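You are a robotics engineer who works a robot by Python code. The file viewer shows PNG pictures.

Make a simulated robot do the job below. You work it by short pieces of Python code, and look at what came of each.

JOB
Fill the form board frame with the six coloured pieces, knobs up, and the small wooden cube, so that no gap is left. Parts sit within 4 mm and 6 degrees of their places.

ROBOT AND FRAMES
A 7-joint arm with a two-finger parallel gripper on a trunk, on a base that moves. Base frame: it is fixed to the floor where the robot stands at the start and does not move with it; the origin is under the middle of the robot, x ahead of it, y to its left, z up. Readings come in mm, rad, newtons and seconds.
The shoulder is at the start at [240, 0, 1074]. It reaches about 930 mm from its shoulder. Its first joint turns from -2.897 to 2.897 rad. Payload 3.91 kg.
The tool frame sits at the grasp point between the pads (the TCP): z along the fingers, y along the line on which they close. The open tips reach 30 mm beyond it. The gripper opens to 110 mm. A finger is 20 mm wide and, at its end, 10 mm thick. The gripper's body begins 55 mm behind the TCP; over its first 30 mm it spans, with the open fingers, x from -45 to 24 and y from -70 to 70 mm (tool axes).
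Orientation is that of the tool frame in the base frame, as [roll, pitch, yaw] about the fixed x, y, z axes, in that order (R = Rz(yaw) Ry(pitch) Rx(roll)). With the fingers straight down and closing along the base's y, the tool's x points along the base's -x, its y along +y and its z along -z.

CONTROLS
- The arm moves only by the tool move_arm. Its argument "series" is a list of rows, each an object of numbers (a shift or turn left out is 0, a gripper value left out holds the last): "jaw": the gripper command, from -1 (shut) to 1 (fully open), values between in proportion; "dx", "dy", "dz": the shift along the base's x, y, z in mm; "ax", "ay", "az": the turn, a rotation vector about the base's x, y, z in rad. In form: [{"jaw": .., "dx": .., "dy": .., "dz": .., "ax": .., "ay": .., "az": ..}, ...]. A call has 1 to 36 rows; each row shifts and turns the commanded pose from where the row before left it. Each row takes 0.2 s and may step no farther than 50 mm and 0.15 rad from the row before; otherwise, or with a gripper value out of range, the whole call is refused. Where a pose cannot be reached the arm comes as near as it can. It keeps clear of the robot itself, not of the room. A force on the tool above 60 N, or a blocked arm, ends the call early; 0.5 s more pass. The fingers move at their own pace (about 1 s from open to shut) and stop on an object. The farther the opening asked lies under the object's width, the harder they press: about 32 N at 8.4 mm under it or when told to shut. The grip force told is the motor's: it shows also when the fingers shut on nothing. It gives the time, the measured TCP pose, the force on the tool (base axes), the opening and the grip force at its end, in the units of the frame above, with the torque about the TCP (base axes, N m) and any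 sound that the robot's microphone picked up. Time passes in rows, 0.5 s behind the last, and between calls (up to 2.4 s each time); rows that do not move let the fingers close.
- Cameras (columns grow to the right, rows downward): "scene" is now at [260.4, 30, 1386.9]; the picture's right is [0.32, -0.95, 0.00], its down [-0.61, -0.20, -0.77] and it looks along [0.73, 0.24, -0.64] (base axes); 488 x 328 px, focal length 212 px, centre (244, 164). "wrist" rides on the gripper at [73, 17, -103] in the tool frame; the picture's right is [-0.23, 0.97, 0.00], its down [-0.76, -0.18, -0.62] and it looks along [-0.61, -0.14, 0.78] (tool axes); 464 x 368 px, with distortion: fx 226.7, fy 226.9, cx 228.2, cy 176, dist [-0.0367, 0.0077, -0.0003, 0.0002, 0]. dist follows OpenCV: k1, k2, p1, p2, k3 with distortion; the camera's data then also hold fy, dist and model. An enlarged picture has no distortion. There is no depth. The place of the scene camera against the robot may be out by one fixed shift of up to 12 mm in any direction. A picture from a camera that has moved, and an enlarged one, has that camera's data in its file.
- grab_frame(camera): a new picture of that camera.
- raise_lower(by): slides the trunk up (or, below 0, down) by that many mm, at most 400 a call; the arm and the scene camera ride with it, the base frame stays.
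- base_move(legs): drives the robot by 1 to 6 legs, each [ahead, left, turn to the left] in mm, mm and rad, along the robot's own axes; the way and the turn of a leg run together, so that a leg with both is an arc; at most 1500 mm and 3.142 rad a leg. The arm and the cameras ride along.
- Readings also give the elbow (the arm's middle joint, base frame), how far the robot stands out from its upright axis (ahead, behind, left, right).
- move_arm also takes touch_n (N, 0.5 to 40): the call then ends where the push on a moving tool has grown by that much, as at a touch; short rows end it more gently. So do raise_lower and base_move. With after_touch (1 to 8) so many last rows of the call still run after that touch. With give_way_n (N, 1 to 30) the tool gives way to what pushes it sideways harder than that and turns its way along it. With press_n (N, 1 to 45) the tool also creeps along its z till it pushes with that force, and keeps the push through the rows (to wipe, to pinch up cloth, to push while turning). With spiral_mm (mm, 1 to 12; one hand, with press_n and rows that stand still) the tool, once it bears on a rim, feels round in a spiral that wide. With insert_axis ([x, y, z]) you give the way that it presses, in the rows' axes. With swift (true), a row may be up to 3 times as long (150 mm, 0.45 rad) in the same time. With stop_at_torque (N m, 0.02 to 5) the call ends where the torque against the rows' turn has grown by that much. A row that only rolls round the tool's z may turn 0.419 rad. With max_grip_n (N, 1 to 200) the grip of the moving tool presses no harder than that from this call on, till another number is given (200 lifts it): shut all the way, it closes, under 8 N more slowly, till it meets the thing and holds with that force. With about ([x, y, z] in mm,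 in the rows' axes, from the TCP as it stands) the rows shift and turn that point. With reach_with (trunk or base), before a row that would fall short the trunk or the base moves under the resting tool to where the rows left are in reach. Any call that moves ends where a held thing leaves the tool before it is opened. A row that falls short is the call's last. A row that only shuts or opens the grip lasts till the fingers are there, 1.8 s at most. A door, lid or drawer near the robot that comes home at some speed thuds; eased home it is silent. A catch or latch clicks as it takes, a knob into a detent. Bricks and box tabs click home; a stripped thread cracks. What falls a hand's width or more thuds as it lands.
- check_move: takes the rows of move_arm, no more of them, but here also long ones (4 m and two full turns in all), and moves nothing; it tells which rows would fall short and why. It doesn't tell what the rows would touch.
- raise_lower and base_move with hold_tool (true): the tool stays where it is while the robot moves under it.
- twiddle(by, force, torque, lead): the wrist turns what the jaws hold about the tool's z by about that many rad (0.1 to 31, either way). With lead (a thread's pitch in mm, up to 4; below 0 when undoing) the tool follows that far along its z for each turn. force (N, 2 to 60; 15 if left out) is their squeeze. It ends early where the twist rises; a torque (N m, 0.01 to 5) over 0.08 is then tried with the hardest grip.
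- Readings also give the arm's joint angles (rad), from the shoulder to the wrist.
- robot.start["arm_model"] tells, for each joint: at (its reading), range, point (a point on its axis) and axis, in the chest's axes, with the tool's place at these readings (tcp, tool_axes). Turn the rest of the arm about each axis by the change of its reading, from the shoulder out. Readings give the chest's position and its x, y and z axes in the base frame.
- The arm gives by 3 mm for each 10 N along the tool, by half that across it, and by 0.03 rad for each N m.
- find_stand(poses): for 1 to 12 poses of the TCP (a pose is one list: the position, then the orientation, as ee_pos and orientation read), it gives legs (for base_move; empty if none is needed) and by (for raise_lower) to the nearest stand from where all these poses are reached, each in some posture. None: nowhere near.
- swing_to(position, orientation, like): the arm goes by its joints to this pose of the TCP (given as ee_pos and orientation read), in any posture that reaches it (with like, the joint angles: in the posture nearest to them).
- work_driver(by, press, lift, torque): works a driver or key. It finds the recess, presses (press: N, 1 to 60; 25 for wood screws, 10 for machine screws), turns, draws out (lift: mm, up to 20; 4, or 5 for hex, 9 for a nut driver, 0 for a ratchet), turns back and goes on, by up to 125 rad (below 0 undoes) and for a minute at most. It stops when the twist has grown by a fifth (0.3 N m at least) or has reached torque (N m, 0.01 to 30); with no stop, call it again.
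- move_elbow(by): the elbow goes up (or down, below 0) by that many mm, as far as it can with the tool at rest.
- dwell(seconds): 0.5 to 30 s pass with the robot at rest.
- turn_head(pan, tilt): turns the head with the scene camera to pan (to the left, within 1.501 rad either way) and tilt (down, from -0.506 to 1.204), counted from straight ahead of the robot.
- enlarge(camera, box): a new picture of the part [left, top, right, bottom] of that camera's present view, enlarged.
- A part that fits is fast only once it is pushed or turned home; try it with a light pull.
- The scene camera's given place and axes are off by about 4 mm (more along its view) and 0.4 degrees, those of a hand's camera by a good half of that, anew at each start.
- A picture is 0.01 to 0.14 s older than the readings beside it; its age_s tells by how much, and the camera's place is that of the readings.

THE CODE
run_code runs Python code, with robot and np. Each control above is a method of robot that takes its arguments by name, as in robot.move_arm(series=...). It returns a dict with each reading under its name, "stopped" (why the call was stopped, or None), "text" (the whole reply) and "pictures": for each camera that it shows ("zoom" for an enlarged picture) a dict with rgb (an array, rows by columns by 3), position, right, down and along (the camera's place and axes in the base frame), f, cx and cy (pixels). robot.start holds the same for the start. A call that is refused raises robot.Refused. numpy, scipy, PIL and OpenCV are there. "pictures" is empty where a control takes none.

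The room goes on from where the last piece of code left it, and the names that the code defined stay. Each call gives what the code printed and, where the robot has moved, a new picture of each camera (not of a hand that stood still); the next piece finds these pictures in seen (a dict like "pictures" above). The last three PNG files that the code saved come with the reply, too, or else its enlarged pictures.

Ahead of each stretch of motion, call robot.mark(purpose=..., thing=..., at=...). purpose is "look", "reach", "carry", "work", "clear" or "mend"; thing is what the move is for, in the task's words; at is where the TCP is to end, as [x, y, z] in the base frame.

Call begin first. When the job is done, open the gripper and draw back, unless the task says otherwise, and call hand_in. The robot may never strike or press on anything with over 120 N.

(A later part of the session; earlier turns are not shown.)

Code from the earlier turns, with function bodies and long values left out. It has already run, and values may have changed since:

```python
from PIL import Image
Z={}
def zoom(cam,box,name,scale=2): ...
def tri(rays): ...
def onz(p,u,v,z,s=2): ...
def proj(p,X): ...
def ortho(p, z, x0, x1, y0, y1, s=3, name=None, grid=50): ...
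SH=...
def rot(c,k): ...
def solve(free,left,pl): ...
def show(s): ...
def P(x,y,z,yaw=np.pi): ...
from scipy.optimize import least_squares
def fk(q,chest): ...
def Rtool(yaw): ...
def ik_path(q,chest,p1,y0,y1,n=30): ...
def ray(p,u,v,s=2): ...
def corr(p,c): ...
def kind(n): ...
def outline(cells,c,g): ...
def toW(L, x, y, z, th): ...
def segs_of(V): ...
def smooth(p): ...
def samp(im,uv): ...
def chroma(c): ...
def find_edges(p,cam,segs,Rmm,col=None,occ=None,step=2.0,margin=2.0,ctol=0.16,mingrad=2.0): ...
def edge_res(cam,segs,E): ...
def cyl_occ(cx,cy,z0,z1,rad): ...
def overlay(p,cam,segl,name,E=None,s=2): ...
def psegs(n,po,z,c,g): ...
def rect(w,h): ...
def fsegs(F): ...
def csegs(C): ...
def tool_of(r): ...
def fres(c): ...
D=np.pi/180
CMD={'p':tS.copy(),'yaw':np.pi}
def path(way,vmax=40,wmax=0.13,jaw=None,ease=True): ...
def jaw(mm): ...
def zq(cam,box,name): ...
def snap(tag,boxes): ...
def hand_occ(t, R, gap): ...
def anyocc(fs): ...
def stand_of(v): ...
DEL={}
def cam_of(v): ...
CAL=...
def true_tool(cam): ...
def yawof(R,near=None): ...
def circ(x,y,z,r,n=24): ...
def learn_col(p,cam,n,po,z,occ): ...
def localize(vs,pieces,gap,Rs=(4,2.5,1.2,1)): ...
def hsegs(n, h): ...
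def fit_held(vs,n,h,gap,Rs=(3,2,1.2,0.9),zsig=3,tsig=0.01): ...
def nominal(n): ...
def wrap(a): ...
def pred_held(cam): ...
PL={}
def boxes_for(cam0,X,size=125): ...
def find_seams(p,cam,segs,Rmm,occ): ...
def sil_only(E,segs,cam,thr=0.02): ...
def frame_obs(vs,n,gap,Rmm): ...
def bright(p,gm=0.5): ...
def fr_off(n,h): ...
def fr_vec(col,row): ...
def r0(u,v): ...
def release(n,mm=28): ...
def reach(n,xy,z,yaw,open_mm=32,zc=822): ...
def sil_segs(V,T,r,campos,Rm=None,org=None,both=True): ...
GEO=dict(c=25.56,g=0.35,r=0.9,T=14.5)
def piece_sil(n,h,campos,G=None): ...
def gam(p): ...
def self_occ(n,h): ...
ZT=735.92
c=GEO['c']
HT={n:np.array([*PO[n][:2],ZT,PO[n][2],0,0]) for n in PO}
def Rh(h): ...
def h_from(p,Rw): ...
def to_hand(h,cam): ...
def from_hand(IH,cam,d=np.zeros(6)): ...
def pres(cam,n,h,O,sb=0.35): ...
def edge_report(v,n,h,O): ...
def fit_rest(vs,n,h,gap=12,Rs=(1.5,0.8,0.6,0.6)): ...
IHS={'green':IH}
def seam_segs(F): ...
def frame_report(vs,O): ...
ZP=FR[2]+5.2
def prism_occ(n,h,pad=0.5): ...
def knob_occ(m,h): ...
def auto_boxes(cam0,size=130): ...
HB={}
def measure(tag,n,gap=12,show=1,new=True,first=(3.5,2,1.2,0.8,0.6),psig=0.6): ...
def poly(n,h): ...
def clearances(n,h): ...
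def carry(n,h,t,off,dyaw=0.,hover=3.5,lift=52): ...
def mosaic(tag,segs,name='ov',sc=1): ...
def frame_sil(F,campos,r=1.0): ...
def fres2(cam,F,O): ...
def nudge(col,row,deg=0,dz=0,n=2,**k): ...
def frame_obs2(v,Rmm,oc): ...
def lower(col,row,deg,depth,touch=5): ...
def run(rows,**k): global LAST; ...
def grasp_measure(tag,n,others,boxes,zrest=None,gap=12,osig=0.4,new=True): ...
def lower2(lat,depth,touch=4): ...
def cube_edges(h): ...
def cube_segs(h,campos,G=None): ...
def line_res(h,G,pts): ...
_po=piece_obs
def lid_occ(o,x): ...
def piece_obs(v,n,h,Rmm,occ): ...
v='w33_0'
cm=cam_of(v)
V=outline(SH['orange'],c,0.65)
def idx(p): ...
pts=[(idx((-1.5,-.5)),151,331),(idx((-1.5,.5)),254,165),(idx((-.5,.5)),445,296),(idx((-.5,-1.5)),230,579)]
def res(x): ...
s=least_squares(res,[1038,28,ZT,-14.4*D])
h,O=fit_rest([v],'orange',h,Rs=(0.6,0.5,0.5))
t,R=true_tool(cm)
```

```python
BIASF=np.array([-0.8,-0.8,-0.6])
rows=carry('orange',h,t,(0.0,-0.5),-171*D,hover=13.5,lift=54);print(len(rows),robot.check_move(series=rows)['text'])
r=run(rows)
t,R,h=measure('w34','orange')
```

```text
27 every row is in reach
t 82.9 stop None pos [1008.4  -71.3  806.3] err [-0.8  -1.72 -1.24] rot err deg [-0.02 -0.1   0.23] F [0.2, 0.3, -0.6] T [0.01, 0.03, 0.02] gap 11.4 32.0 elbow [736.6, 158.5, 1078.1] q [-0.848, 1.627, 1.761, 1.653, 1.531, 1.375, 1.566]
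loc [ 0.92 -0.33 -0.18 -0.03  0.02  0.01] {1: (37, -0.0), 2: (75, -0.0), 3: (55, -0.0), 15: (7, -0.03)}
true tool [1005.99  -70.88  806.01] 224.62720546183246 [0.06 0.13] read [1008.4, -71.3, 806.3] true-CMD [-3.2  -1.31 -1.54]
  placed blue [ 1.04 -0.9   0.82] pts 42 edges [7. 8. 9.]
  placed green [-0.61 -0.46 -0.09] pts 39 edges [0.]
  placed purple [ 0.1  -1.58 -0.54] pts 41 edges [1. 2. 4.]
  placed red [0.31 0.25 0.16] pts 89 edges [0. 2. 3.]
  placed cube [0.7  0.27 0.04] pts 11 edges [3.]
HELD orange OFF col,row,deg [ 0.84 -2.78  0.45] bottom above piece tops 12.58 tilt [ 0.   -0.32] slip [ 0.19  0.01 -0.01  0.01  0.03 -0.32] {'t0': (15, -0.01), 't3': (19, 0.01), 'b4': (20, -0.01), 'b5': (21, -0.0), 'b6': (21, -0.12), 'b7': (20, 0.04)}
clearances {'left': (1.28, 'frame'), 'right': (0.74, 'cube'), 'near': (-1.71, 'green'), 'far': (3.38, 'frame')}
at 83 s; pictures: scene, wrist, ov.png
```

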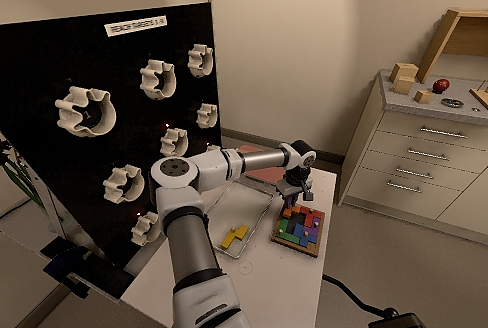

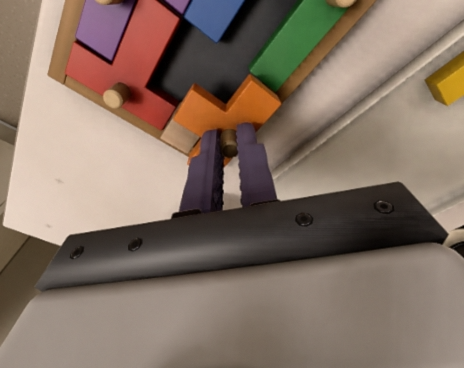

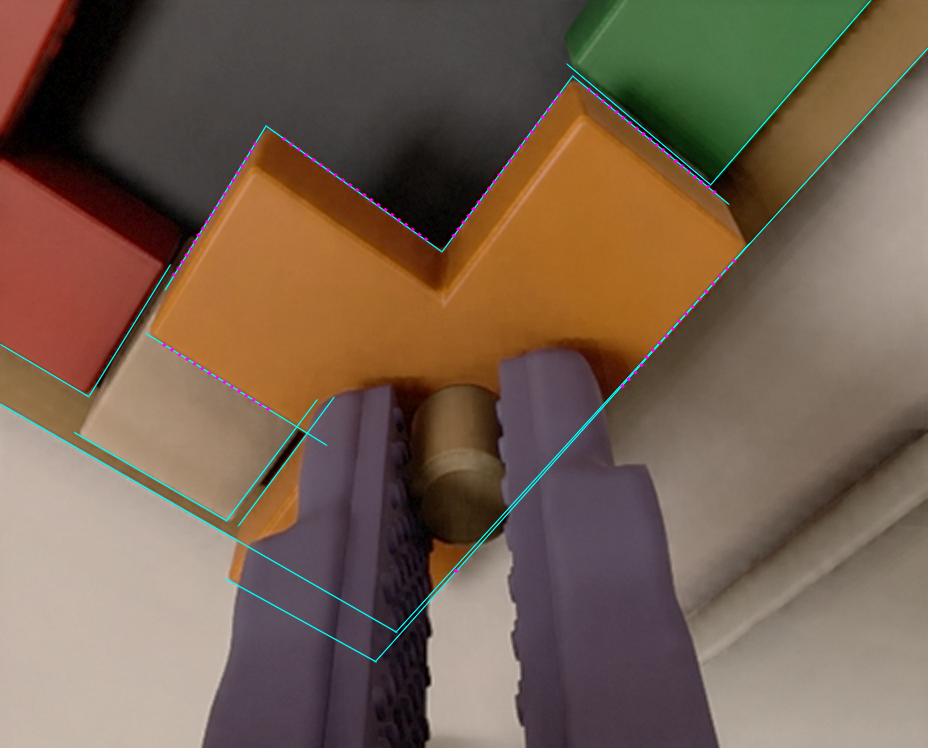

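```python
def setpl(m,col,row,deg=0):
    PL[m][:2]=nominal(m)[:2]+fr_vec(col,row);PL[m][3]=nominal(m)[2]+deg*D
setpl('blue',0.6,-0.7);setpl('green',-0.45,-0.46);setpl('purple',0.8,-1.3);setpl('red',0.6,0.35)
d=fr_vec(-0.9,2.2)
r=run([dict(dx=float(d[0]),dy=float(d[1]),dz=-1.0,az=-0.4*D)]+[dict(dz=-3.2)]*3+[{}],touch_n=4)
t,R,h=measure('w35','orange',psig=0.2,first=(3.5,2,1.0,0.6,0.6))
```

```text
t 84.1 stop None pos [1010.9  -69.3  796.5] err [-0.57 -0.42 -0.44] rot err deg [-0.1   0.06 -0.  ] F [-0.6, 0.0, 0.4] T [0.04, 0.03, -0.01] gap 11.4 32.7 elbow [737.0, 156.4, 1074.1] q [-0.841, 1.611, 1.775, 1.635, 1.543, 1.365, 1.583]
loc [ 1.15  0.88  0.56 -0.06  0.06 -0.06] {1: (35, -0.0), 2: (78, -0.01), 3: (56, 0.0), 15: (7, -0.02)}
true tool [1008.94  -69.21  796.11] 224.19483370924175 [-0.02  0.14] read [1010.9, -69.3, 796.5] true-CMD [-2.53 -0.33 -0.84]
  placed blue [ 0.93 -1.06  0.48] pts 37 edges [7. 8. 9.]
  placed green [-0.57 -1.23 -0.03] pts 58 edges [0. 5.]
  placed purple [ 0.21 -1.53 -0.37] pts 36 edges [1. 2. 4.]
  placed red [0.31 0.27 0.16] pts 90 edges [0. 2. 3.]
  placed cube [0.7  0.26 0.15] pts 12 edges [3.]
HELD orange OFF col,row,deg [-1.13 -0.06 -0.03] bottom above piece tops 2.79 tilt [-0.   -0.23] slip [ 0.17  0.05 -0.12  0.    0.05 -0.27] {'t0': (15, -0.01), 't3': (19, -0.02), 'b4': (20, 0.0), 'b5': (21, -0.07), 'b6': (21, -0.11), 'b7': (20, -0.0)}
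clearances {'left': (-0.41, 'frame'), 'right': (2.52, 'cube'), 'near': (1.89, 'green'), 'far': (0.75, 'frame')}
at 84 s; pictures: scene, wrist, ov.png
```

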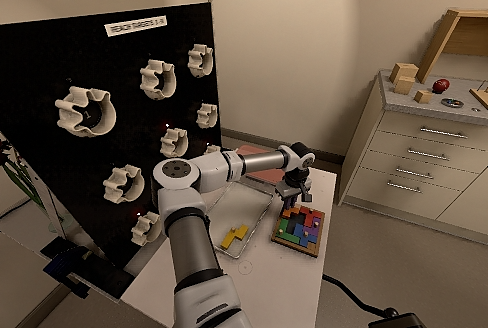

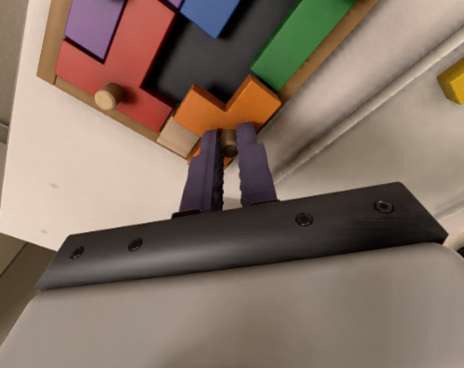

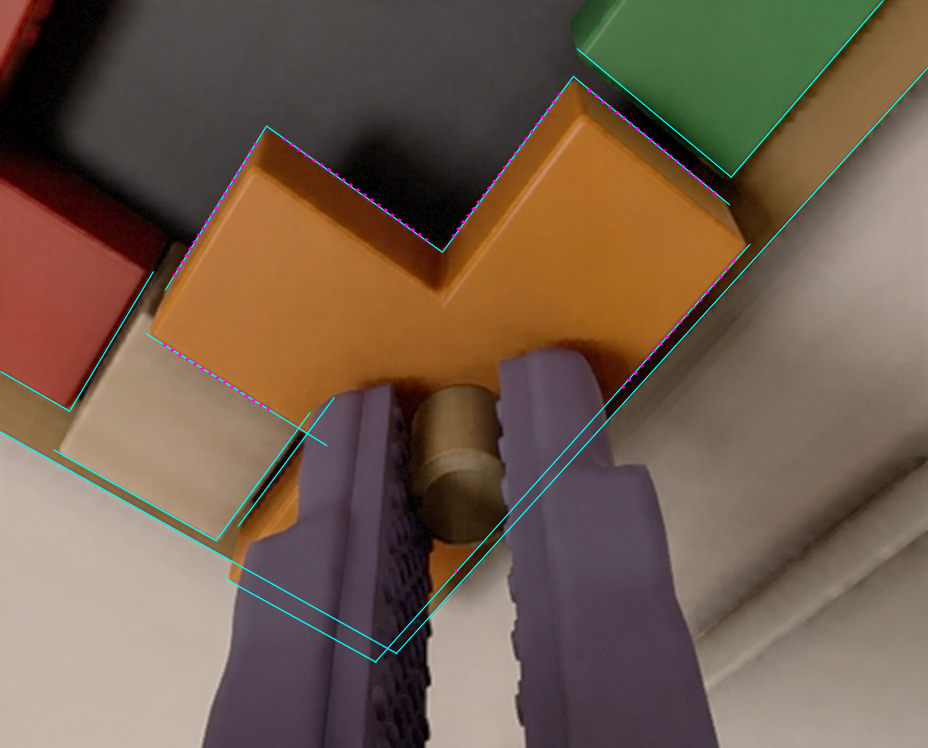

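```python
setpl('blue',0.6,-0.7);setpl('green',-0.45,-0.5);setpl('purple',0.8,-1.3);setpl('red',0.6,0.35)
r=lower2([(1.5,0,0,1.5),(0,0,0,3),(0,-0.15,0,2.5)],17.5)
t,R,h=measure('w36','orange',psig=0.2,first=(3.5,2,1.0,0.6,0.6))
```

```text
t 86.9 stop stopped in row 10: the force on the tool changed by as much as was asked; the commanded pose now lies on the row's line, as far along as the tool got pos [1009.   -72.   779.9] err [-2.18 -1.64  3.46] rot err deg [-0.19 -0.02 -0.  ] F [-0.1, 0.2, 0.8] T [-0.03, 0.03, 0.0] gap 11.4 31.6 elbow [737.3, 152.2, 1066.8] q [-0.834, 1.59, 1.798, 1.63, 1.566, 1.342, 1.578]
sank 16.600000000000023 of 17.5
loc [ 0.74 -0.51 -0.53  0.04 -0.09  0.05] {1: (38, -0.0), 2: (63, -0.01), 3: (77, -0.0), 15: (10, -0.01)}
true tool [1008.59  -71.08  778.49] 224.13264895696597 [-0.07  0.07] read [1009.0, -72.0, 779.9] true-CMD [-2.59 -0.72 -1.41]
  placed blue [ 0.91 -0.84  0.77] pts 42 edges [7. 8. 9.]
  placed green [-0.71 -0.61 -0.14] pts 69 edges [0. 5.]
  placed purple [ 0.2  -1.47 -0.38] pts 42 edges [1. 2. 4.]
  placed red [0.41 0.23 0.03] pts 98 edges [0. 2. 3.]
  placed cube [0.68 0.71 0.21] pts 10 edges [3.]
HELD orange OFF col,row,deg [ 0.79 -0.23  0.01] bottom above piece tops -14.98 tilt [-0.05 -0.21] slip [ 0.14  0.04  0.02  0.    0.01 -0.37] {'t0': (15, 0.0), 't3': (20, 0.03)}
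clearances {'left': (1.53, 'frame'), 'right': (0.59, 'cube'), 'near': (1.07, 'green'), 'far': (0.93, 'frame')}
at 87 s; pictures: scene, wrist, ov.png
```

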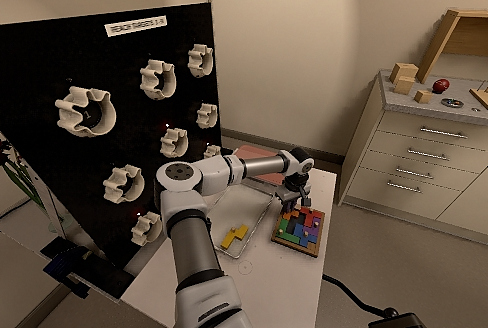

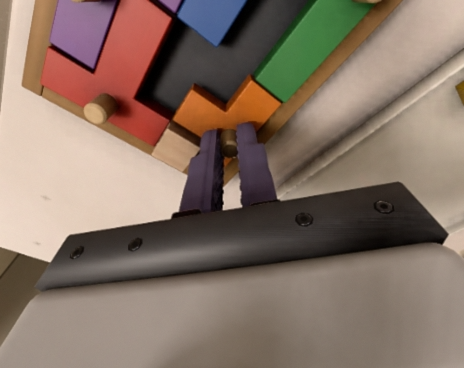

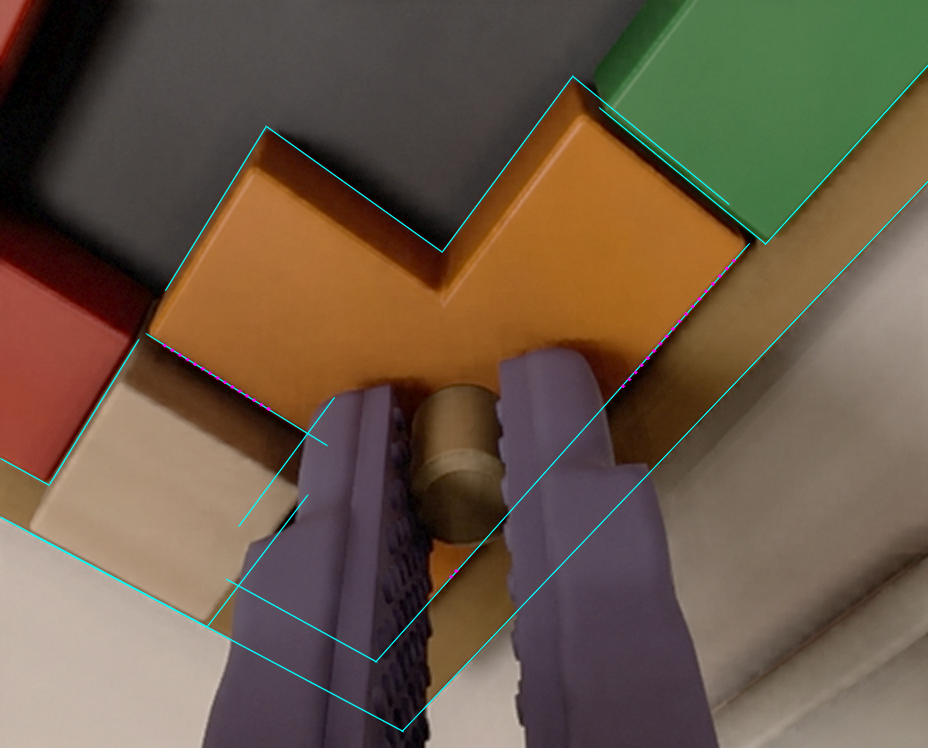

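```python
setpl('blue',0.6,-0.7);setpl('green',-0.5,-0.5);setpl('purple',0.8,-1.3);setpl('red',0.55,0.3)
robot.mark(purpose='work',thing='orange piece',at=[float(a) for a in t+np.r_[fr_vec(-1.5,0.5),0]])
r=nudge(-1.5,0.6,0,dz=0.2,n=2)
t,R,h=measure('w37','orange',psig=0.2,first=(3.5,2,1.0,0.6,0.6))
Vc=np.c_[poly('cube',PL['cube']),np.full(4,PL['cube'][2])];print('cube corners in tool',(Vc-t)@R)
```

```text
t 87.5 stop None pos [1011.2  -69.6  777.6] err [-0.72 -0.68 -2.5 ] rot err deg [-0.15  0.02  0.05] F [-0.6, -2.0, -0.3] T [-0.04, 0.02, -0.03] gap 11.4 32.1 elbow [737.7, 157.1, 1064.5] q [-0.836, 1.588, 1.798, 1.625, 1.562, 1.342, 1.587]
loc [ 0.07  0.5  -1.72 -0.06  0.01  0.14] {1: (37, -0.0), 2: (62, -0.0), 3: (75, -0.01), 15: (8, -0.01)}
true tool [1009.12  -69.55  778.43] 224.09465473748682 [-0.06  0.03] read [1011.2, -69.6, 777.6] true-CMD [-2.8  -0.62 -1.67]
  placed blue [ 0.89 -0.85  0.73] pts 40 edges [7. 8. 9.]
  placed green [-0.73 -0.61 -0.16] pts 66 edges [0. 5.]
  placed purple [ 0.19 -1.47 -0.38] pts 40 edges [1. 2. 4.]
  placed red [0.4  0.23 0.02] pts 93 edges [0. 2. 3.]
  placed cube [0.68 0.78 0.2 ] pts 11 edges [3.]
HELD orange OFF col,row,deg [-0.74  0.09  0.05] bottom above piece tops -15.04 tilt [-0.08 -0.22] slip [ 0.2   0.08  0.03  0.   -0.   -0.45] {'t0': (15, 0.01), 't3': (19, 0.01)}
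clearances {'left': (-0.04, 'frame'), 'right': (2.15, 'cube'), 'near': (1.37, 'green'), 'far': (0.6, 'frame')}
cube corners in tool [[-14.9  -38.79  24.59]
 [  1.34 -20.04  24.62]
 [ 20.08 -36.28  24.61]
 [  3.85 -55.03  24.58]]
at 88 s; pictures: scene, wrist, ov.png
```

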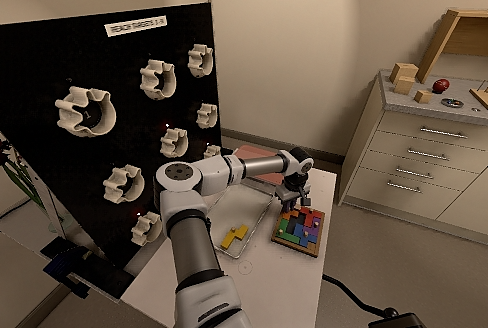

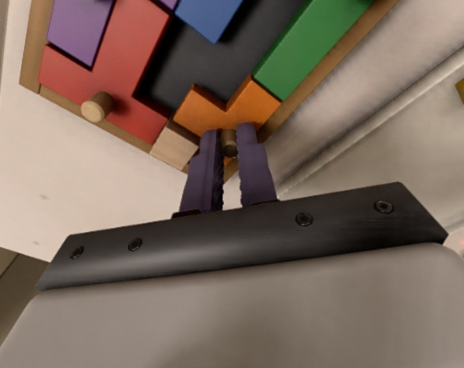

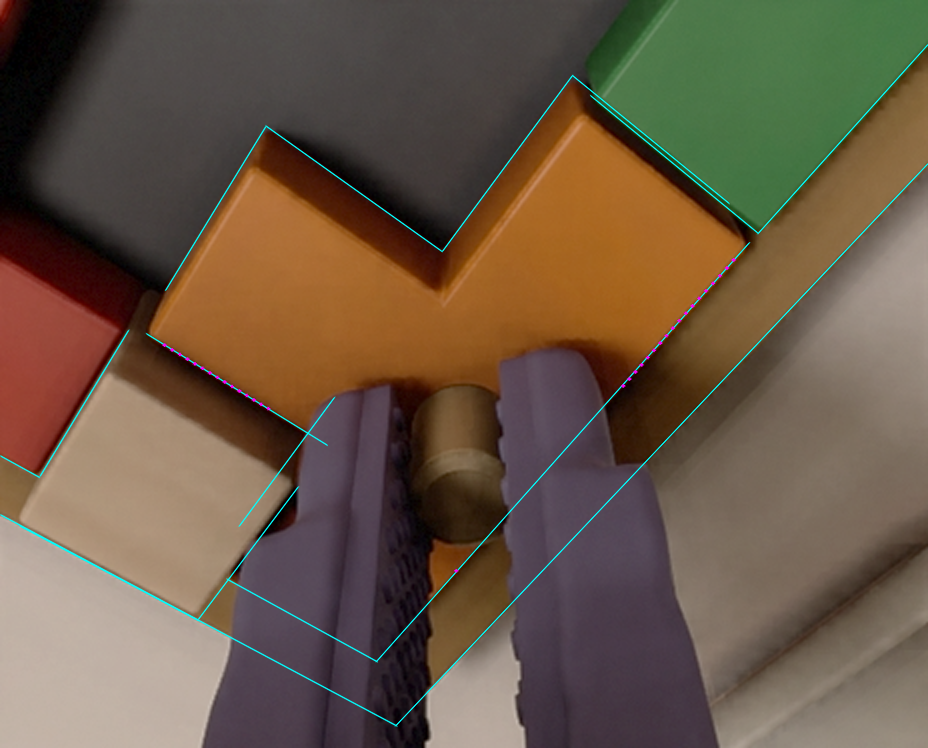

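```python
PL['orange']=np.array([h[0],h[1],ZP,h[3],0,0])
setpl('blue',0.6,-0.7);setpl('green',-0.55,-0.55);setpl('purple',0.8,-1.3);setpl('red',0.55,0.3)
robot.mark(purpose='clear',thing='orange piece',at=[float(a) for a in CMD['p']+[0,0,30]])
r=run([{'jaw':jaw(16.5)},dict(dz=4),dict(dz=7),dict(dz=19,jaw=jaw(28))])
BIAS=np.array([-0.3,-0.3,-1.2])
rows=reach('yellow',HT['yellow'][:2],ZT+34.5,220*D)
r=run(rows+[{'jaw':-1}])
```

```text
t 89.7 stop None pos [1009.5  -70.2  809.3] err [-2.42 -1.28 -0.8 ] rot err deg [-0.15  0.02  0.05] F [0.3, -1.0, -0.3] T [0.0, 0.02, -0.01] gap 28.2 0.2 elbow [734.9, 155.4, 1083.1] q [-0.846, 1.63, 1.759, 1.646, 1.524, 1.377, 1.583]
t 93.0 stop None pos [871.3  95.6 769.8] err [-2.86  0.66 -1.82] rot err deg [-0.08 -0.22  0.03] F [1.1, -0.6, -0.3] T [0.01, -0.02, 0.02] gap 11.5 32.7 elbow [564.5, 257.6, 1081.1] q [-1.395, 1.641, 1.864, 1.991, 1.628, 1.274, 1.847]
at 93 s; pictures: scene, wrist
```

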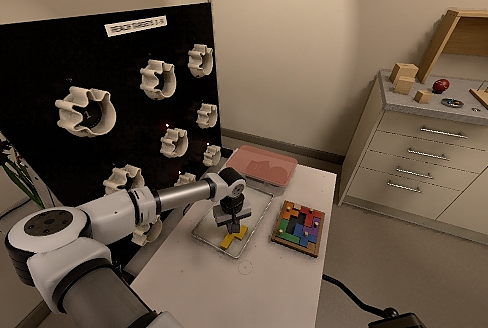

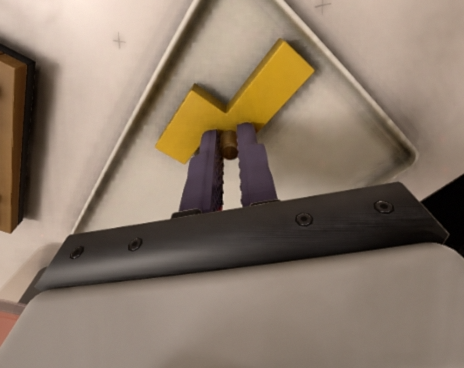

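```python
HB['yellow']=[145,28,325,178]
t,R,h=grasp_measure('w38','yellow',[],[HB['yellow']])
p=zq('scene',[265,195,330,262],'frS2');Image.fromarray(p['rgb']).resize((976,656),Image.LANCZOS).save('f.png')
```

```text
loc [-0.39 -0.39  1.12  0.04  0.    0.01] true tool [871.65  95.48 768.66] 220.11493108611148 [0.01 0.08] read [871.3, 95.6, 769.8] true-CMD [-2.51  0.54 -2.96]
   w38_0 yellow [872.16  95.74 -10.01] {'t0': (20, -0.01), 'b1': (42, 0.06), 'b2': (20, 0.14), 'b3': (28, -0.01), 't4': (13, 0.0), 't7': (40, 0.01)}
in hand [-0.52 -0.16 32.74]
at 93 s; pictures: ov.png, f.png
```

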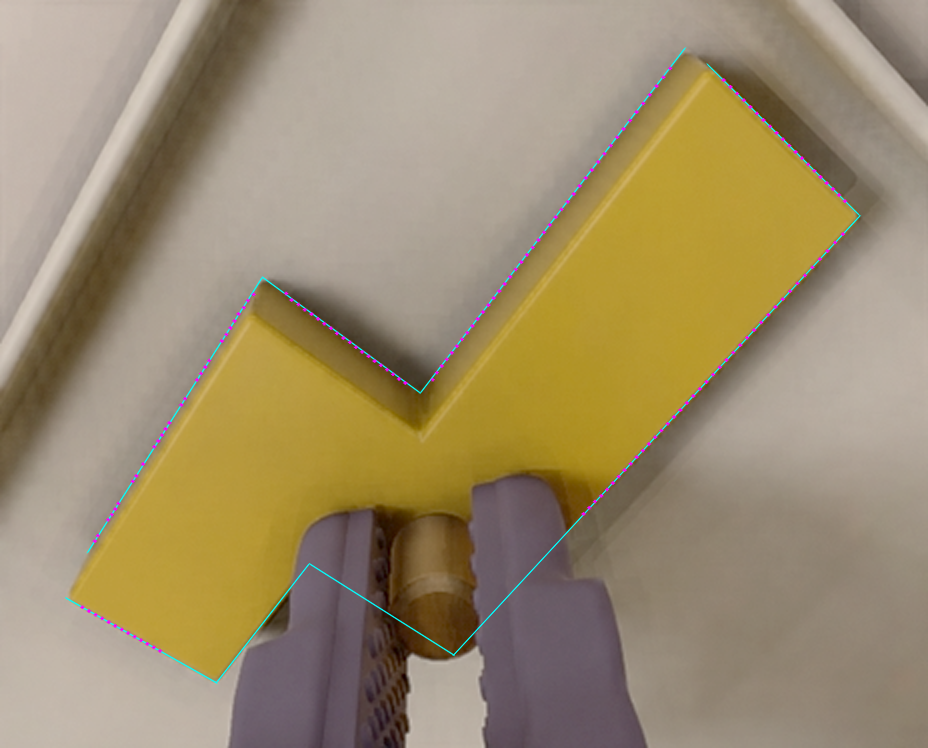

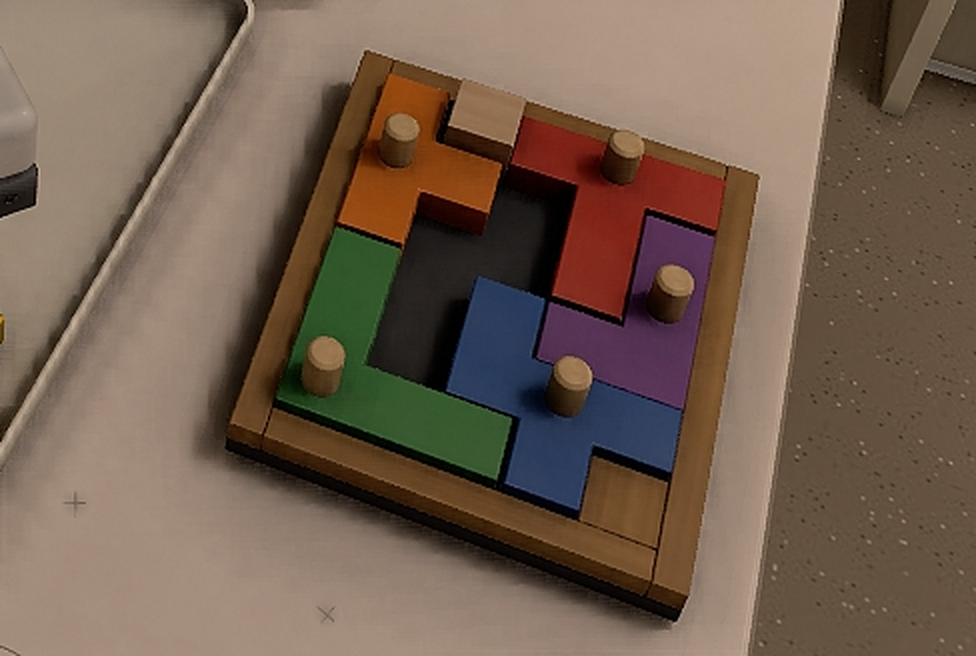

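```python
BIASF=np.array([-1.9,-1.0,-2.0])
rows=carry('yellow',h,t,(0.0,-0.3),0,hover=12.5,lift=57);print(len(rows))
r=run(rows)
t,R,h=measure('w39','yellow',psig=0.2,first=(3.5,2,1.0,0.6,0.6))
```

```text
12
t 95.8 stop None pos [981.8 -93.6 804.7] err [-1.03 -1.43 -0.83] rot err deg [ 0.14 -0.27 -0.18] F [0.1, 0.1, 0.2] T [-0.01, 0.0, -0.01] gap 11.5 31.9 elbow [732.2, 162.0, 1088.7] q [-0.852, 1.653, 1.785, 1.758, 1.532, 1.344, 1.47]
loc [ 1.47  0.19  0.69 -0.08 -0.02 -0.12] {0: (33, -0.01), 1: (85, -0.01), 2: (50, -0.02), 3: (70, -0.02), 13: (9, -0.22), 15: (6, -0.12)}
true tool [980.66 -93.23 803.79] 224.64537922569053 [0.25 0.17] read [981.8, -93.6, 804.7] true-CMD [-2.17 -1.06 -1.74]
  placed blue [ 0.77 -1.   -0.44] pts 102 edges [0. 1. 6. 8. 9.]
  placed green [-0.32 -0.48 -0.04] pts 86 edges [0. 1. 5.]
  placed purple [ 0.53 -1.48  0.25] pts 109 edges [1. 2. 4. 5.]
  placed red [0.49 0.23 0.07] pts 166 edges [0. 2. 3. 6.]
  placed cube [0.68 0.78 0.2 ] pts 0 edges []
  placed orange [-0.54  0.09 -0.71] pts 5 edges [3.]
HELD yellow OFF col,row,deg [ 0.1  -0.52 -0.23] bottom above piece tops 13.18 tilt [ 0.04 -0.15] slip [ 0.12  0.01 -0.42 -0.03  0.1  -0.02] {'t0': (20, 0.01), 'b1': (42, -0.16), 'b2': (21, -0.13), 'b3': (42, -0.04), 't4': (13, 0.0), 't7': (40, -0.02)}
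clearances {'left': (0.88, 'green'), 'right': (0.97, 'red'), 'near': (0.66, 'green'), 'far': (0.91, 'orange')}
at 96 s; pictures: scene, wrist, ov.png
```

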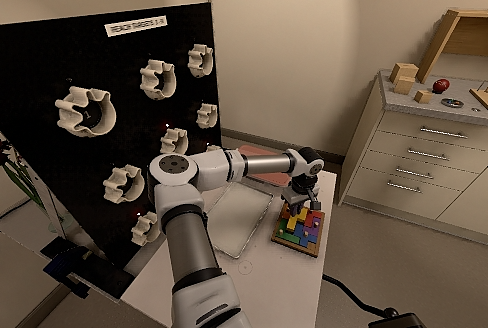

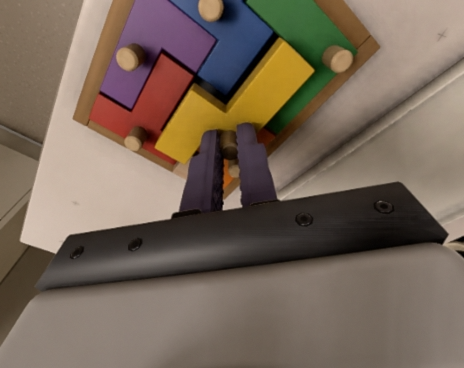

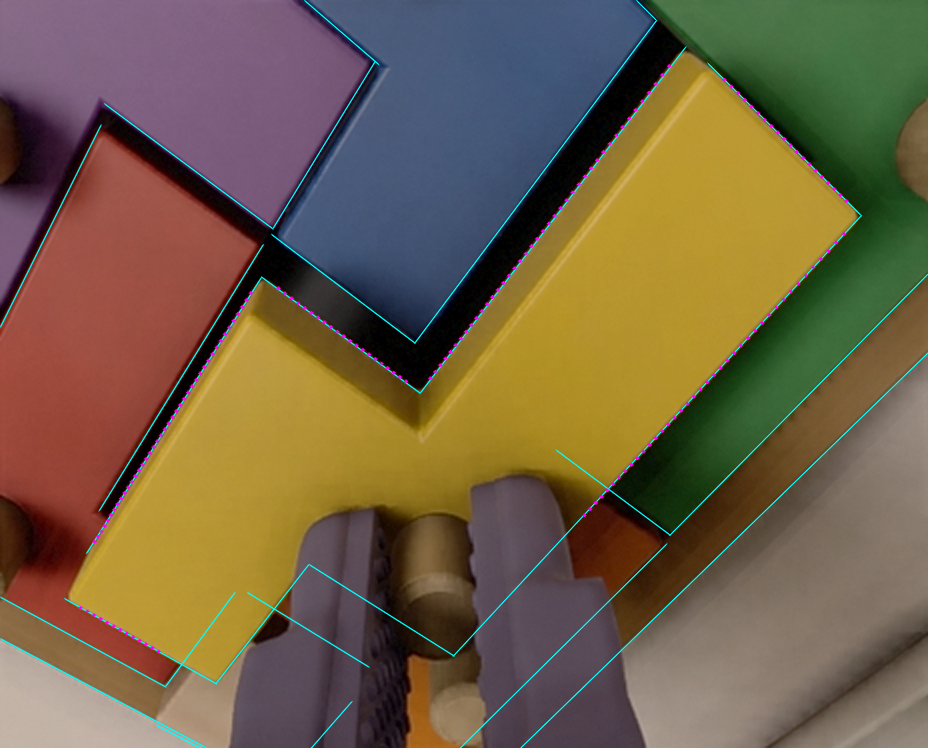

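```python
def resetpl():
    setpl('blue',0.6,-0.75);setpl('green',-0.45,-0.5);setpl('purple',0.7,-1.4);setpl('red',0.52,0.28);setpl('orange',-0.7,0.09)
resetpl()
r=run([dict(dz=-4,az=0.2*D),dict(dz=-4.5),dict(dz=-3),{}],touch_n=4)
t,R,h=measure('w40','yellow',psig=0.15,first=(3.5,2,1.0,0.6,0.6))
resetpl();print(clearances('yellow',h))
```

```text
t 96.8 stop None pos [981.9 -92.4 794.9] err [-0.93 -0.23  0.87] rot err deg [ 0.14 -0.27  0.03] F [0.3, 0.0, -0.8] T [0.02, 0.01, -0.02] gap 11.5 31.9 elbow [733.4, 156.1, 1080.6] q [-0.85, 1.639, 1.801, 1.752, 1.548, 1.332, 1.463]
loc [ 0.66  0.01 -1.62 -0.04 -0.11 -0.09] {0: (26, -0.01), 1: (61, -0.01), 2: (54, -0.0), 3: (47, -0.04), 13: (9, -0.15), 15: (5, -0.06)}
true tool [980.92 -91.82 793.55] 225.09567100557874 [0.3  0.19] read [981.9, -92.4, 794.9] true-CMD [-1.91  0.35 -0.48]
  placed blue [ 0.93 -1.22 -0.  ] pts 85 edges [0. 6. 8. 9.]
  placed green [-0.37 -0.5  -0.04] pts 61 edges [0. 1.]
  placed purple [ 0.56 -1.39  0.32] pts 89 edges [1. 2. 4. 5.]
  placed red [0.48 0.21 0.1 ] pts 136 edges [0. 2. 3. 6.]
  placed cube [0.68 0.78 0.2 ] pts 0 edges []
  placed orange [-0.61  0.09 -0.59] pts 2 edges [3.]
HELD yellow OFF col,row,deg [-1.35 -0.31  0.24] bottom above piece tops 2.92 tilt [ 0.06 -0.17] slip [ 0.08 -0.01 -0.39 -0.05  0.13 -0.04] {'t0': (20, 0.02), 'b1': (42, -0.16), 'b2': (21, -0.13), 'b3': (42, -0.04), 't4': (13, 0.01), 't7': (40, -0.01)}
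clearances {'left': (-0.3, 'orange'), 'right': (2.61, 'red'), 'near': (0.86, 'green'), 'far': (0.67, 'orange')}
{'left': (-0.13, 'green'), 'right': (2.4, 'blue'), 'near': (0.86, 'green'), 'far': (1.06, 'orange')}
at 97 s; pictures: scene, wrist, ov.png
```

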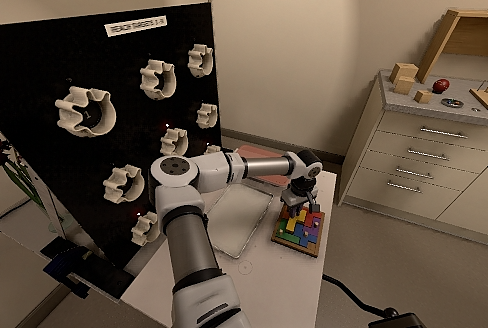

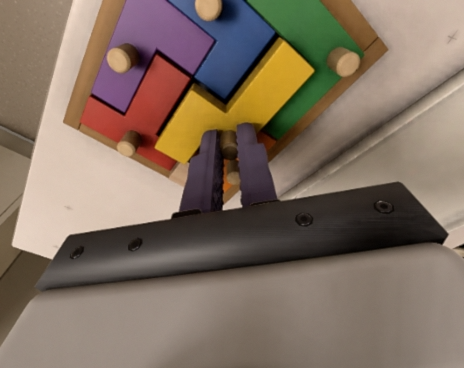

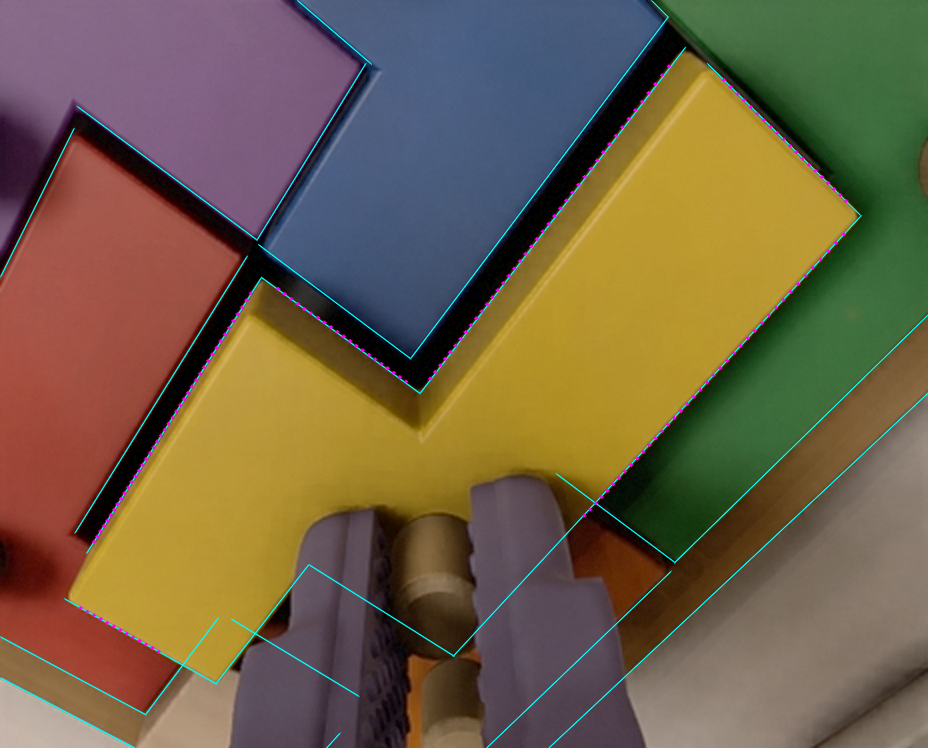

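```python
r=nudge(1.25,0.05,-0.1,dz=-1.6,n=2)
t,R,h=measure('w41','yellow',psig=0.15,first=(3.5,2,1.0,0.6,0.6))
resetpl();print(clearances('yellow',h))
```

```text
t 97.6 stop None pos [981.3 -92.5 793.2] err [-1.46  0.92  0.77] rot err deg [ 0.06 -0.19  0.13] F [-0.8, 0.4, -1.1] T [-0.04, 0.01, 0.01] gap 11.5 32.3 elbow [731.3, 158.2, 1080.4] q [-0.846, 1.637, 1.803, 1.752, 1.55, 1.33, 1.459]
loc [ 0.66 -0.39 -1.33 -0.01  0.02 -0.11] {0: (27, -0.01), 1: (60, -0.01), 2: (51, -0.0), 3: (48, -0.03), 13: (9, -0.12), 15: (5, -0.06)}
true tool [980.83 -93.36 791.7 ] 225.09580733053045 [0.26 0.15] read [981.3, -92.5, 793.2] true-CMD [-1.93  0.06 -0.73]
  placed blue [ 0.92 -1.13 -0.16] pts 87 edges [0. 6. 8. 9.]
  placed green [-0.37 -0.49 -0.03] pts 65 edges [0. 1.]
  placed purple [ 0.56 -1.36  0.32] pts 91 edges [1. 2. 4. 5.]
  placed red [0.44 0.21 0.16] pts 132 edges [0. 2. 3. 6.]
  placed cube [0.68 0.78 0.2 ] pts 0 edges []
  placed orange [-0.61  0.09 -0.76] pts 3 edges [3.]
HELD yellow OFF col,row,deg [ 0.21 -0.28  0.25] bottom above piece tops 1.05 tilt [ 0.02 -0.13] slip [ 0.07 -0.01 -0.38 -0.05  0.12 -0.06] {'t0': (20, 0.01), 'b1': (42, -0.17), 'b2': (21, -0.12), 'b3': (42, -0.03), 't4': (13, 0.01), 't7': (40, -0.01)}
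clearances {'left': (1.2, 'orange'), 'right': (1.07, 'red'), 'near': (0.88, 'green'), 'far': (0.53, 'orange')}
{'left': (1.43, 'green'), 'right': (0.83, 'blue'), 'near': (0.88, 'green'), 'far': (1.04, 'orange')}
at 98 s; pictures: scene, wrist, ov.png
```

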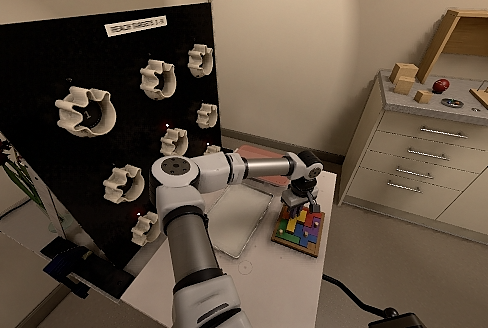

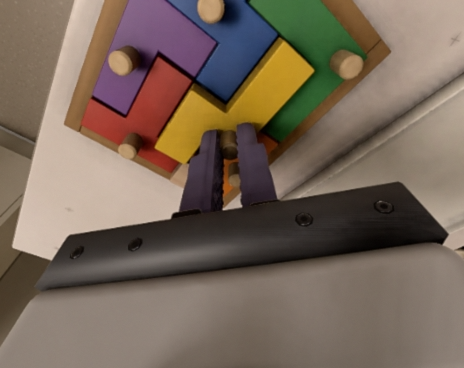

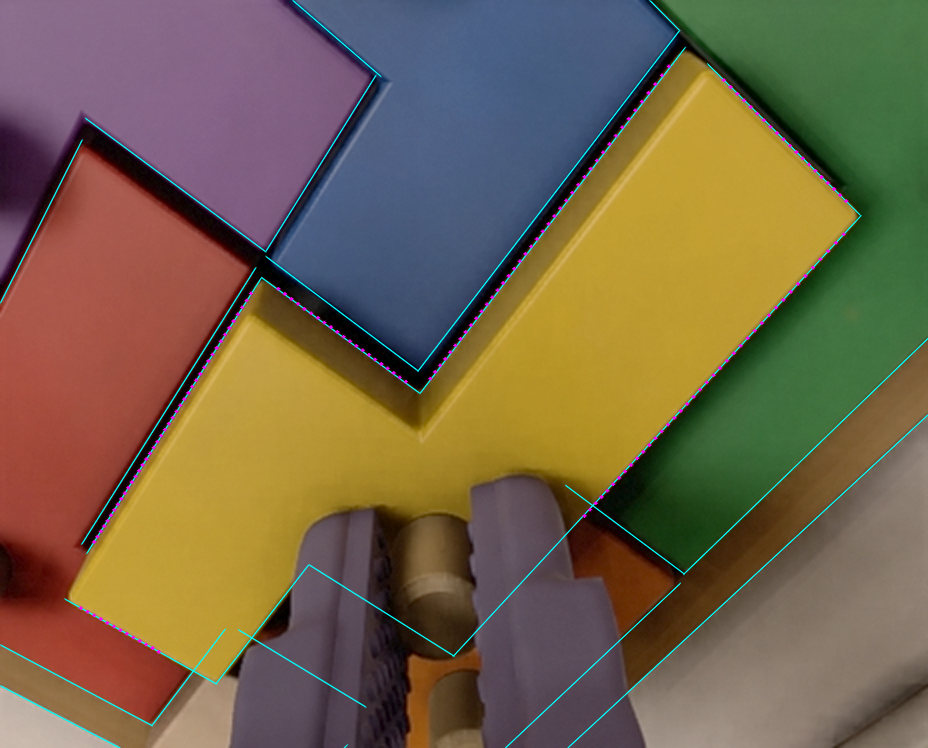

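```python
r=lower2([(0,0,0,2)],15.8)
t,R,h=measure('w42','yellow',psig=0.15,first=(3.5,2,1.0,0.6,0.6))
```

```text
t 99.9 stop stopped in row 9: the force on the tool changed by as much as was asked; the commanded pose now lies on the row's line, as far along as the tool got pos [982.1 -93.1 777.4] err [-0.66  0.32  3.77] rot err deg [ 0.06 -0.27  0.01] F [-0.6, 0.3, 0.4] T [-0.03, 0.02, -0.02] gap 11.5 32.3 elbow [737.9, 153.7, 1075.5] q [-0.841, 1.618, 1.827, 1.745, 1.573, 1.309, 1.457]
sank 15.800000000000068 of 15.8
loc [-0.04 -1.37 -0.76 -0.14 -0.09 -0.07] {0: (28, -0.0), 1: (62, -0.01), 2: (49, -0.0), 3: (44, -0.03), 13: (9, -0.08), 15: (5, -0.05)}
true tool [980.27 -94.03 775.78] 225.09171883174338 [0.27 0.18] read [982.1, -93.1, 777.4] true-CMD [-2.5  -0.61 -1.62]
  placed blue [ 0.58 -1.04 -0.72] pts 56 edges [0. 6. 8. 9.]
  placed green [-0.35 -0.49  0.02] pts 70 edges [0. 1. 5.]
  placed purple [ 0.55 -1.34  0.32] pts 88 edges [1. 2. 4. 5.]
  placed red [0.46 0.21 0.1 ] pts 86 edges [0. 2. 3.]
  placed cube [0.68 0.78 0.2 ] pts 0 edges []
  placed orange [-0.7   0.09  0.  ] pts 0 edges []
HELD yellow OFF col,row,deg [ 0.8  -0.64  0.36] bottom above piece tops -15.01 tilt [ 0.06 -0.27] slip [-0.09 -0.04 -0.25  0.03  0.02 -0.17] {'t0': (20, -0.01), 't4': (13, -0.01), 't7': (40, -0.01)}
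clearances {'left': (1.97, 'green'), 'right': (-0.05, 'blue'), 'near': (0.49, 'green'), 'far': (1.31, 'red')}
at 100 s; pictures: scene, wrist, ov.png
```

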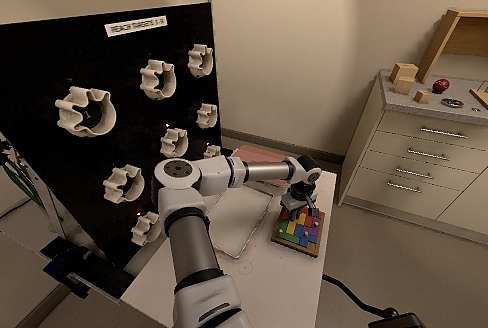

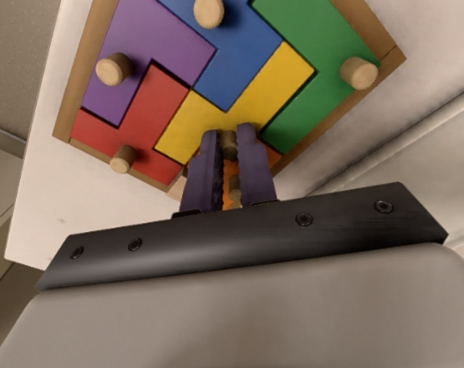

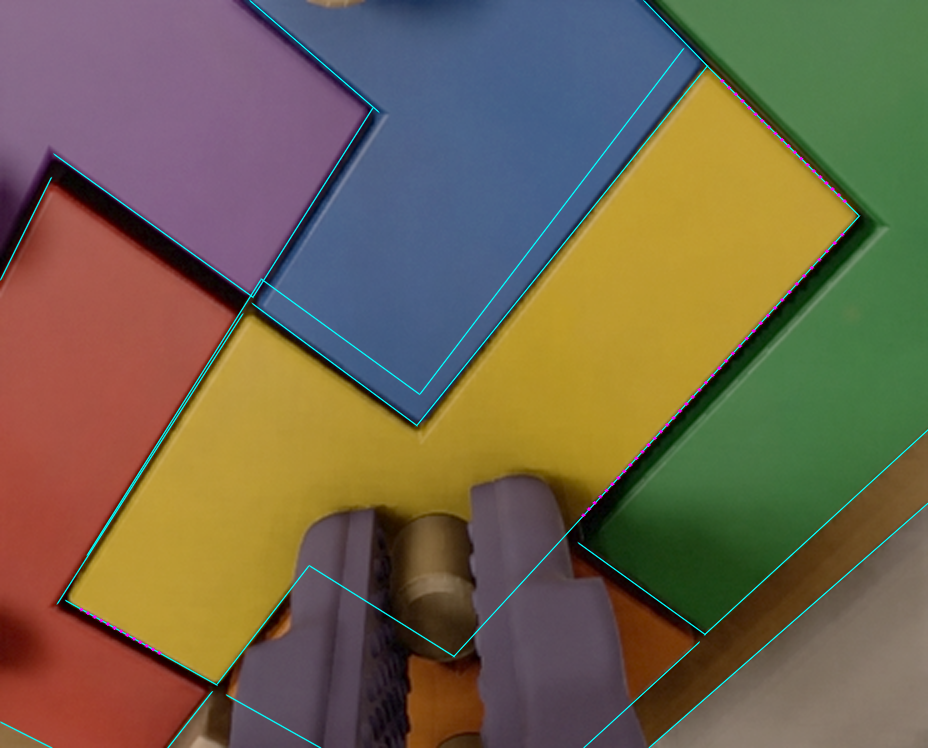

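```python
PL['yellow']=np.array([h[0],h[1],ZP,h[3],0,0])
p0=CMD['p'].copy();end=np.array([880,20,900.])
robot.mark(purpose='clear',thing='yellow piece',at=[float(a) for a in end])
r=run([{'jaw':jaw(27)},dict(dz=8),dict(dz=22)])
p1=CMD['p'].copy()
rows=path([(p1+[-5,5,30],CMD['yaw']),(end,CMD['yaw'])],vmax=35);rows[1]['jaw']=1
r=run(rows+[{}])
p=zq('scene',[266,197,328,260],'frS3');Image.fromarray(p['rgb']).resize((976,656),Image.LANCZOS).save('f.png')
p=zq('scene',[180,130,350,290],'allS');Image.fromarray(p['rgb']).resize((976,656),Image.LANCZOS).save('g.png')
```

```text
t 101.3 stop None pos [981.1 -93.9 807.5] err [-1.66 -0.48  0.1 ] rot err deg [ 0.18 -0.23  0.18] F [-0.3, -0.9, -0.5] T [0.02, 0.0, 0.02] gap 27.2 0.1 elbow [732.8, 158.1, 1094.5] q [-0.853, 1.66, 1.784, 1.761, 1.527, 1.344, 1.459]
t 103.2 stop None pos [877.9  19.9 901.7] err [-2.1 -0.1  1.7] rot err deg [-0.15 -0.06  0.07] F [-0.7, 0.1, 0.2] T [0.0, -0.01, 0.02] gap 110.0 0.1 elbow [594.1, 240.1, 1148.9] q [-1.314, 1.806, 1.602, 2.086, 1.379, 1.426, 1.6]
at 103 s; pictures: scene, wrist, f.png, g.png
```

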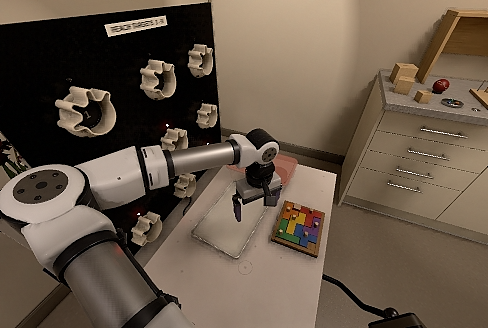

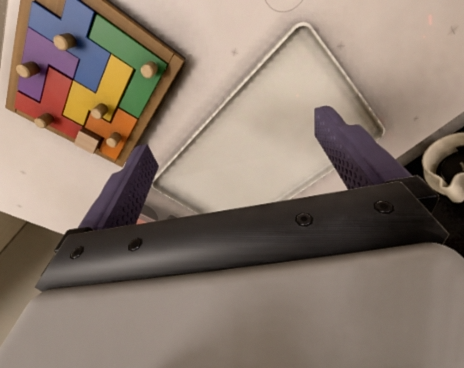

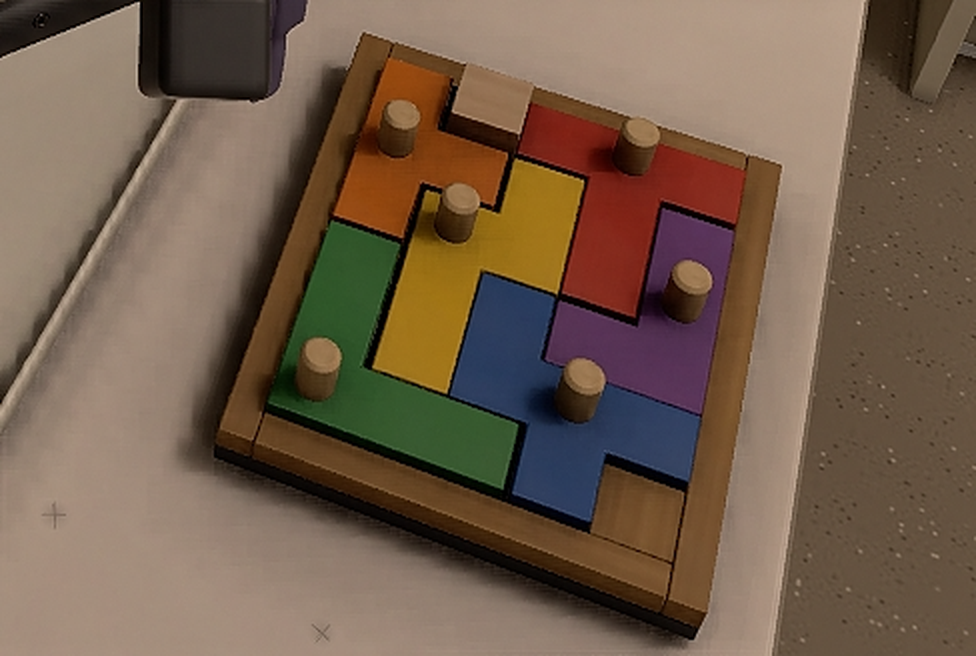

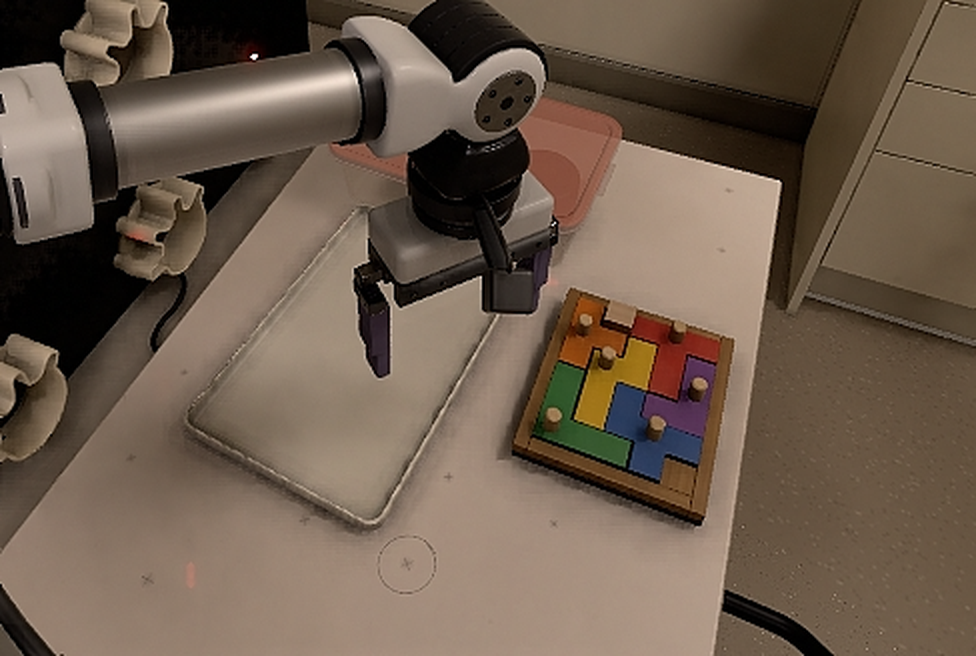

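```python
resetpl()
t,R,h=measure('w43',None,gap=110,psig=1.0,show=0,first=(3.5,2,1.2,1.0))
p=zq('wrist',[0,0,200,175],'wfin');cm=corr(p,CAL['w']+DEL['w43'])
sg=[]
for m in PL:
    nm=nominal(m);sg+=segs_of(np.c_[poly(m,np.array([nm[0],nm[1],0,nm[2]])),np.full(len(poly(m,PL[m])),PL[m][2])])
overlay(bright(p,0.75),cm,sg,'fin');
```

```text
loc [ 0.15 -0.74  0.32 -0.11  0.05  0.05] {1: (85, 0.0), 2: (64, -0.0), 13: (9, 0.04), 14: (2, -0.04), 15: (5, -0.13)}
true tool [877.43  19.78 899.27] 224.9523002278844 [0.14 0.01] read [877.9, 19.9, 901.7] true-CMD [-2.57 -0.22 -0.73]
  placed blue [ 0.38 -1.01 -0.04] pts 86 edges [3. 5. 6. 7. 8.]
  placed green [-1.03 -0.8  -0.1 ] pts 120 edges [2. 3. 4. 5.]
  placed purple [ 0.32 -1.46  0.01] pts 69 edges [1. 2. 4.]
  placed red [ 0.4   0.29 -0.05] pts 85 edges [0. 2. 3.]
  placed cube [ 1.06  0.38 -0.03] pts 34 edges [2. 3.]
  placed orange [-0.84  0.25 -0.08] pts 73 edges [0. 1. 2. 5. 7.]
  placed yellow [ 0.64 -0.84  0.38] pts 88 edges [1. 3. 4. 6.]
at 103 s; pictures: fin.png
```

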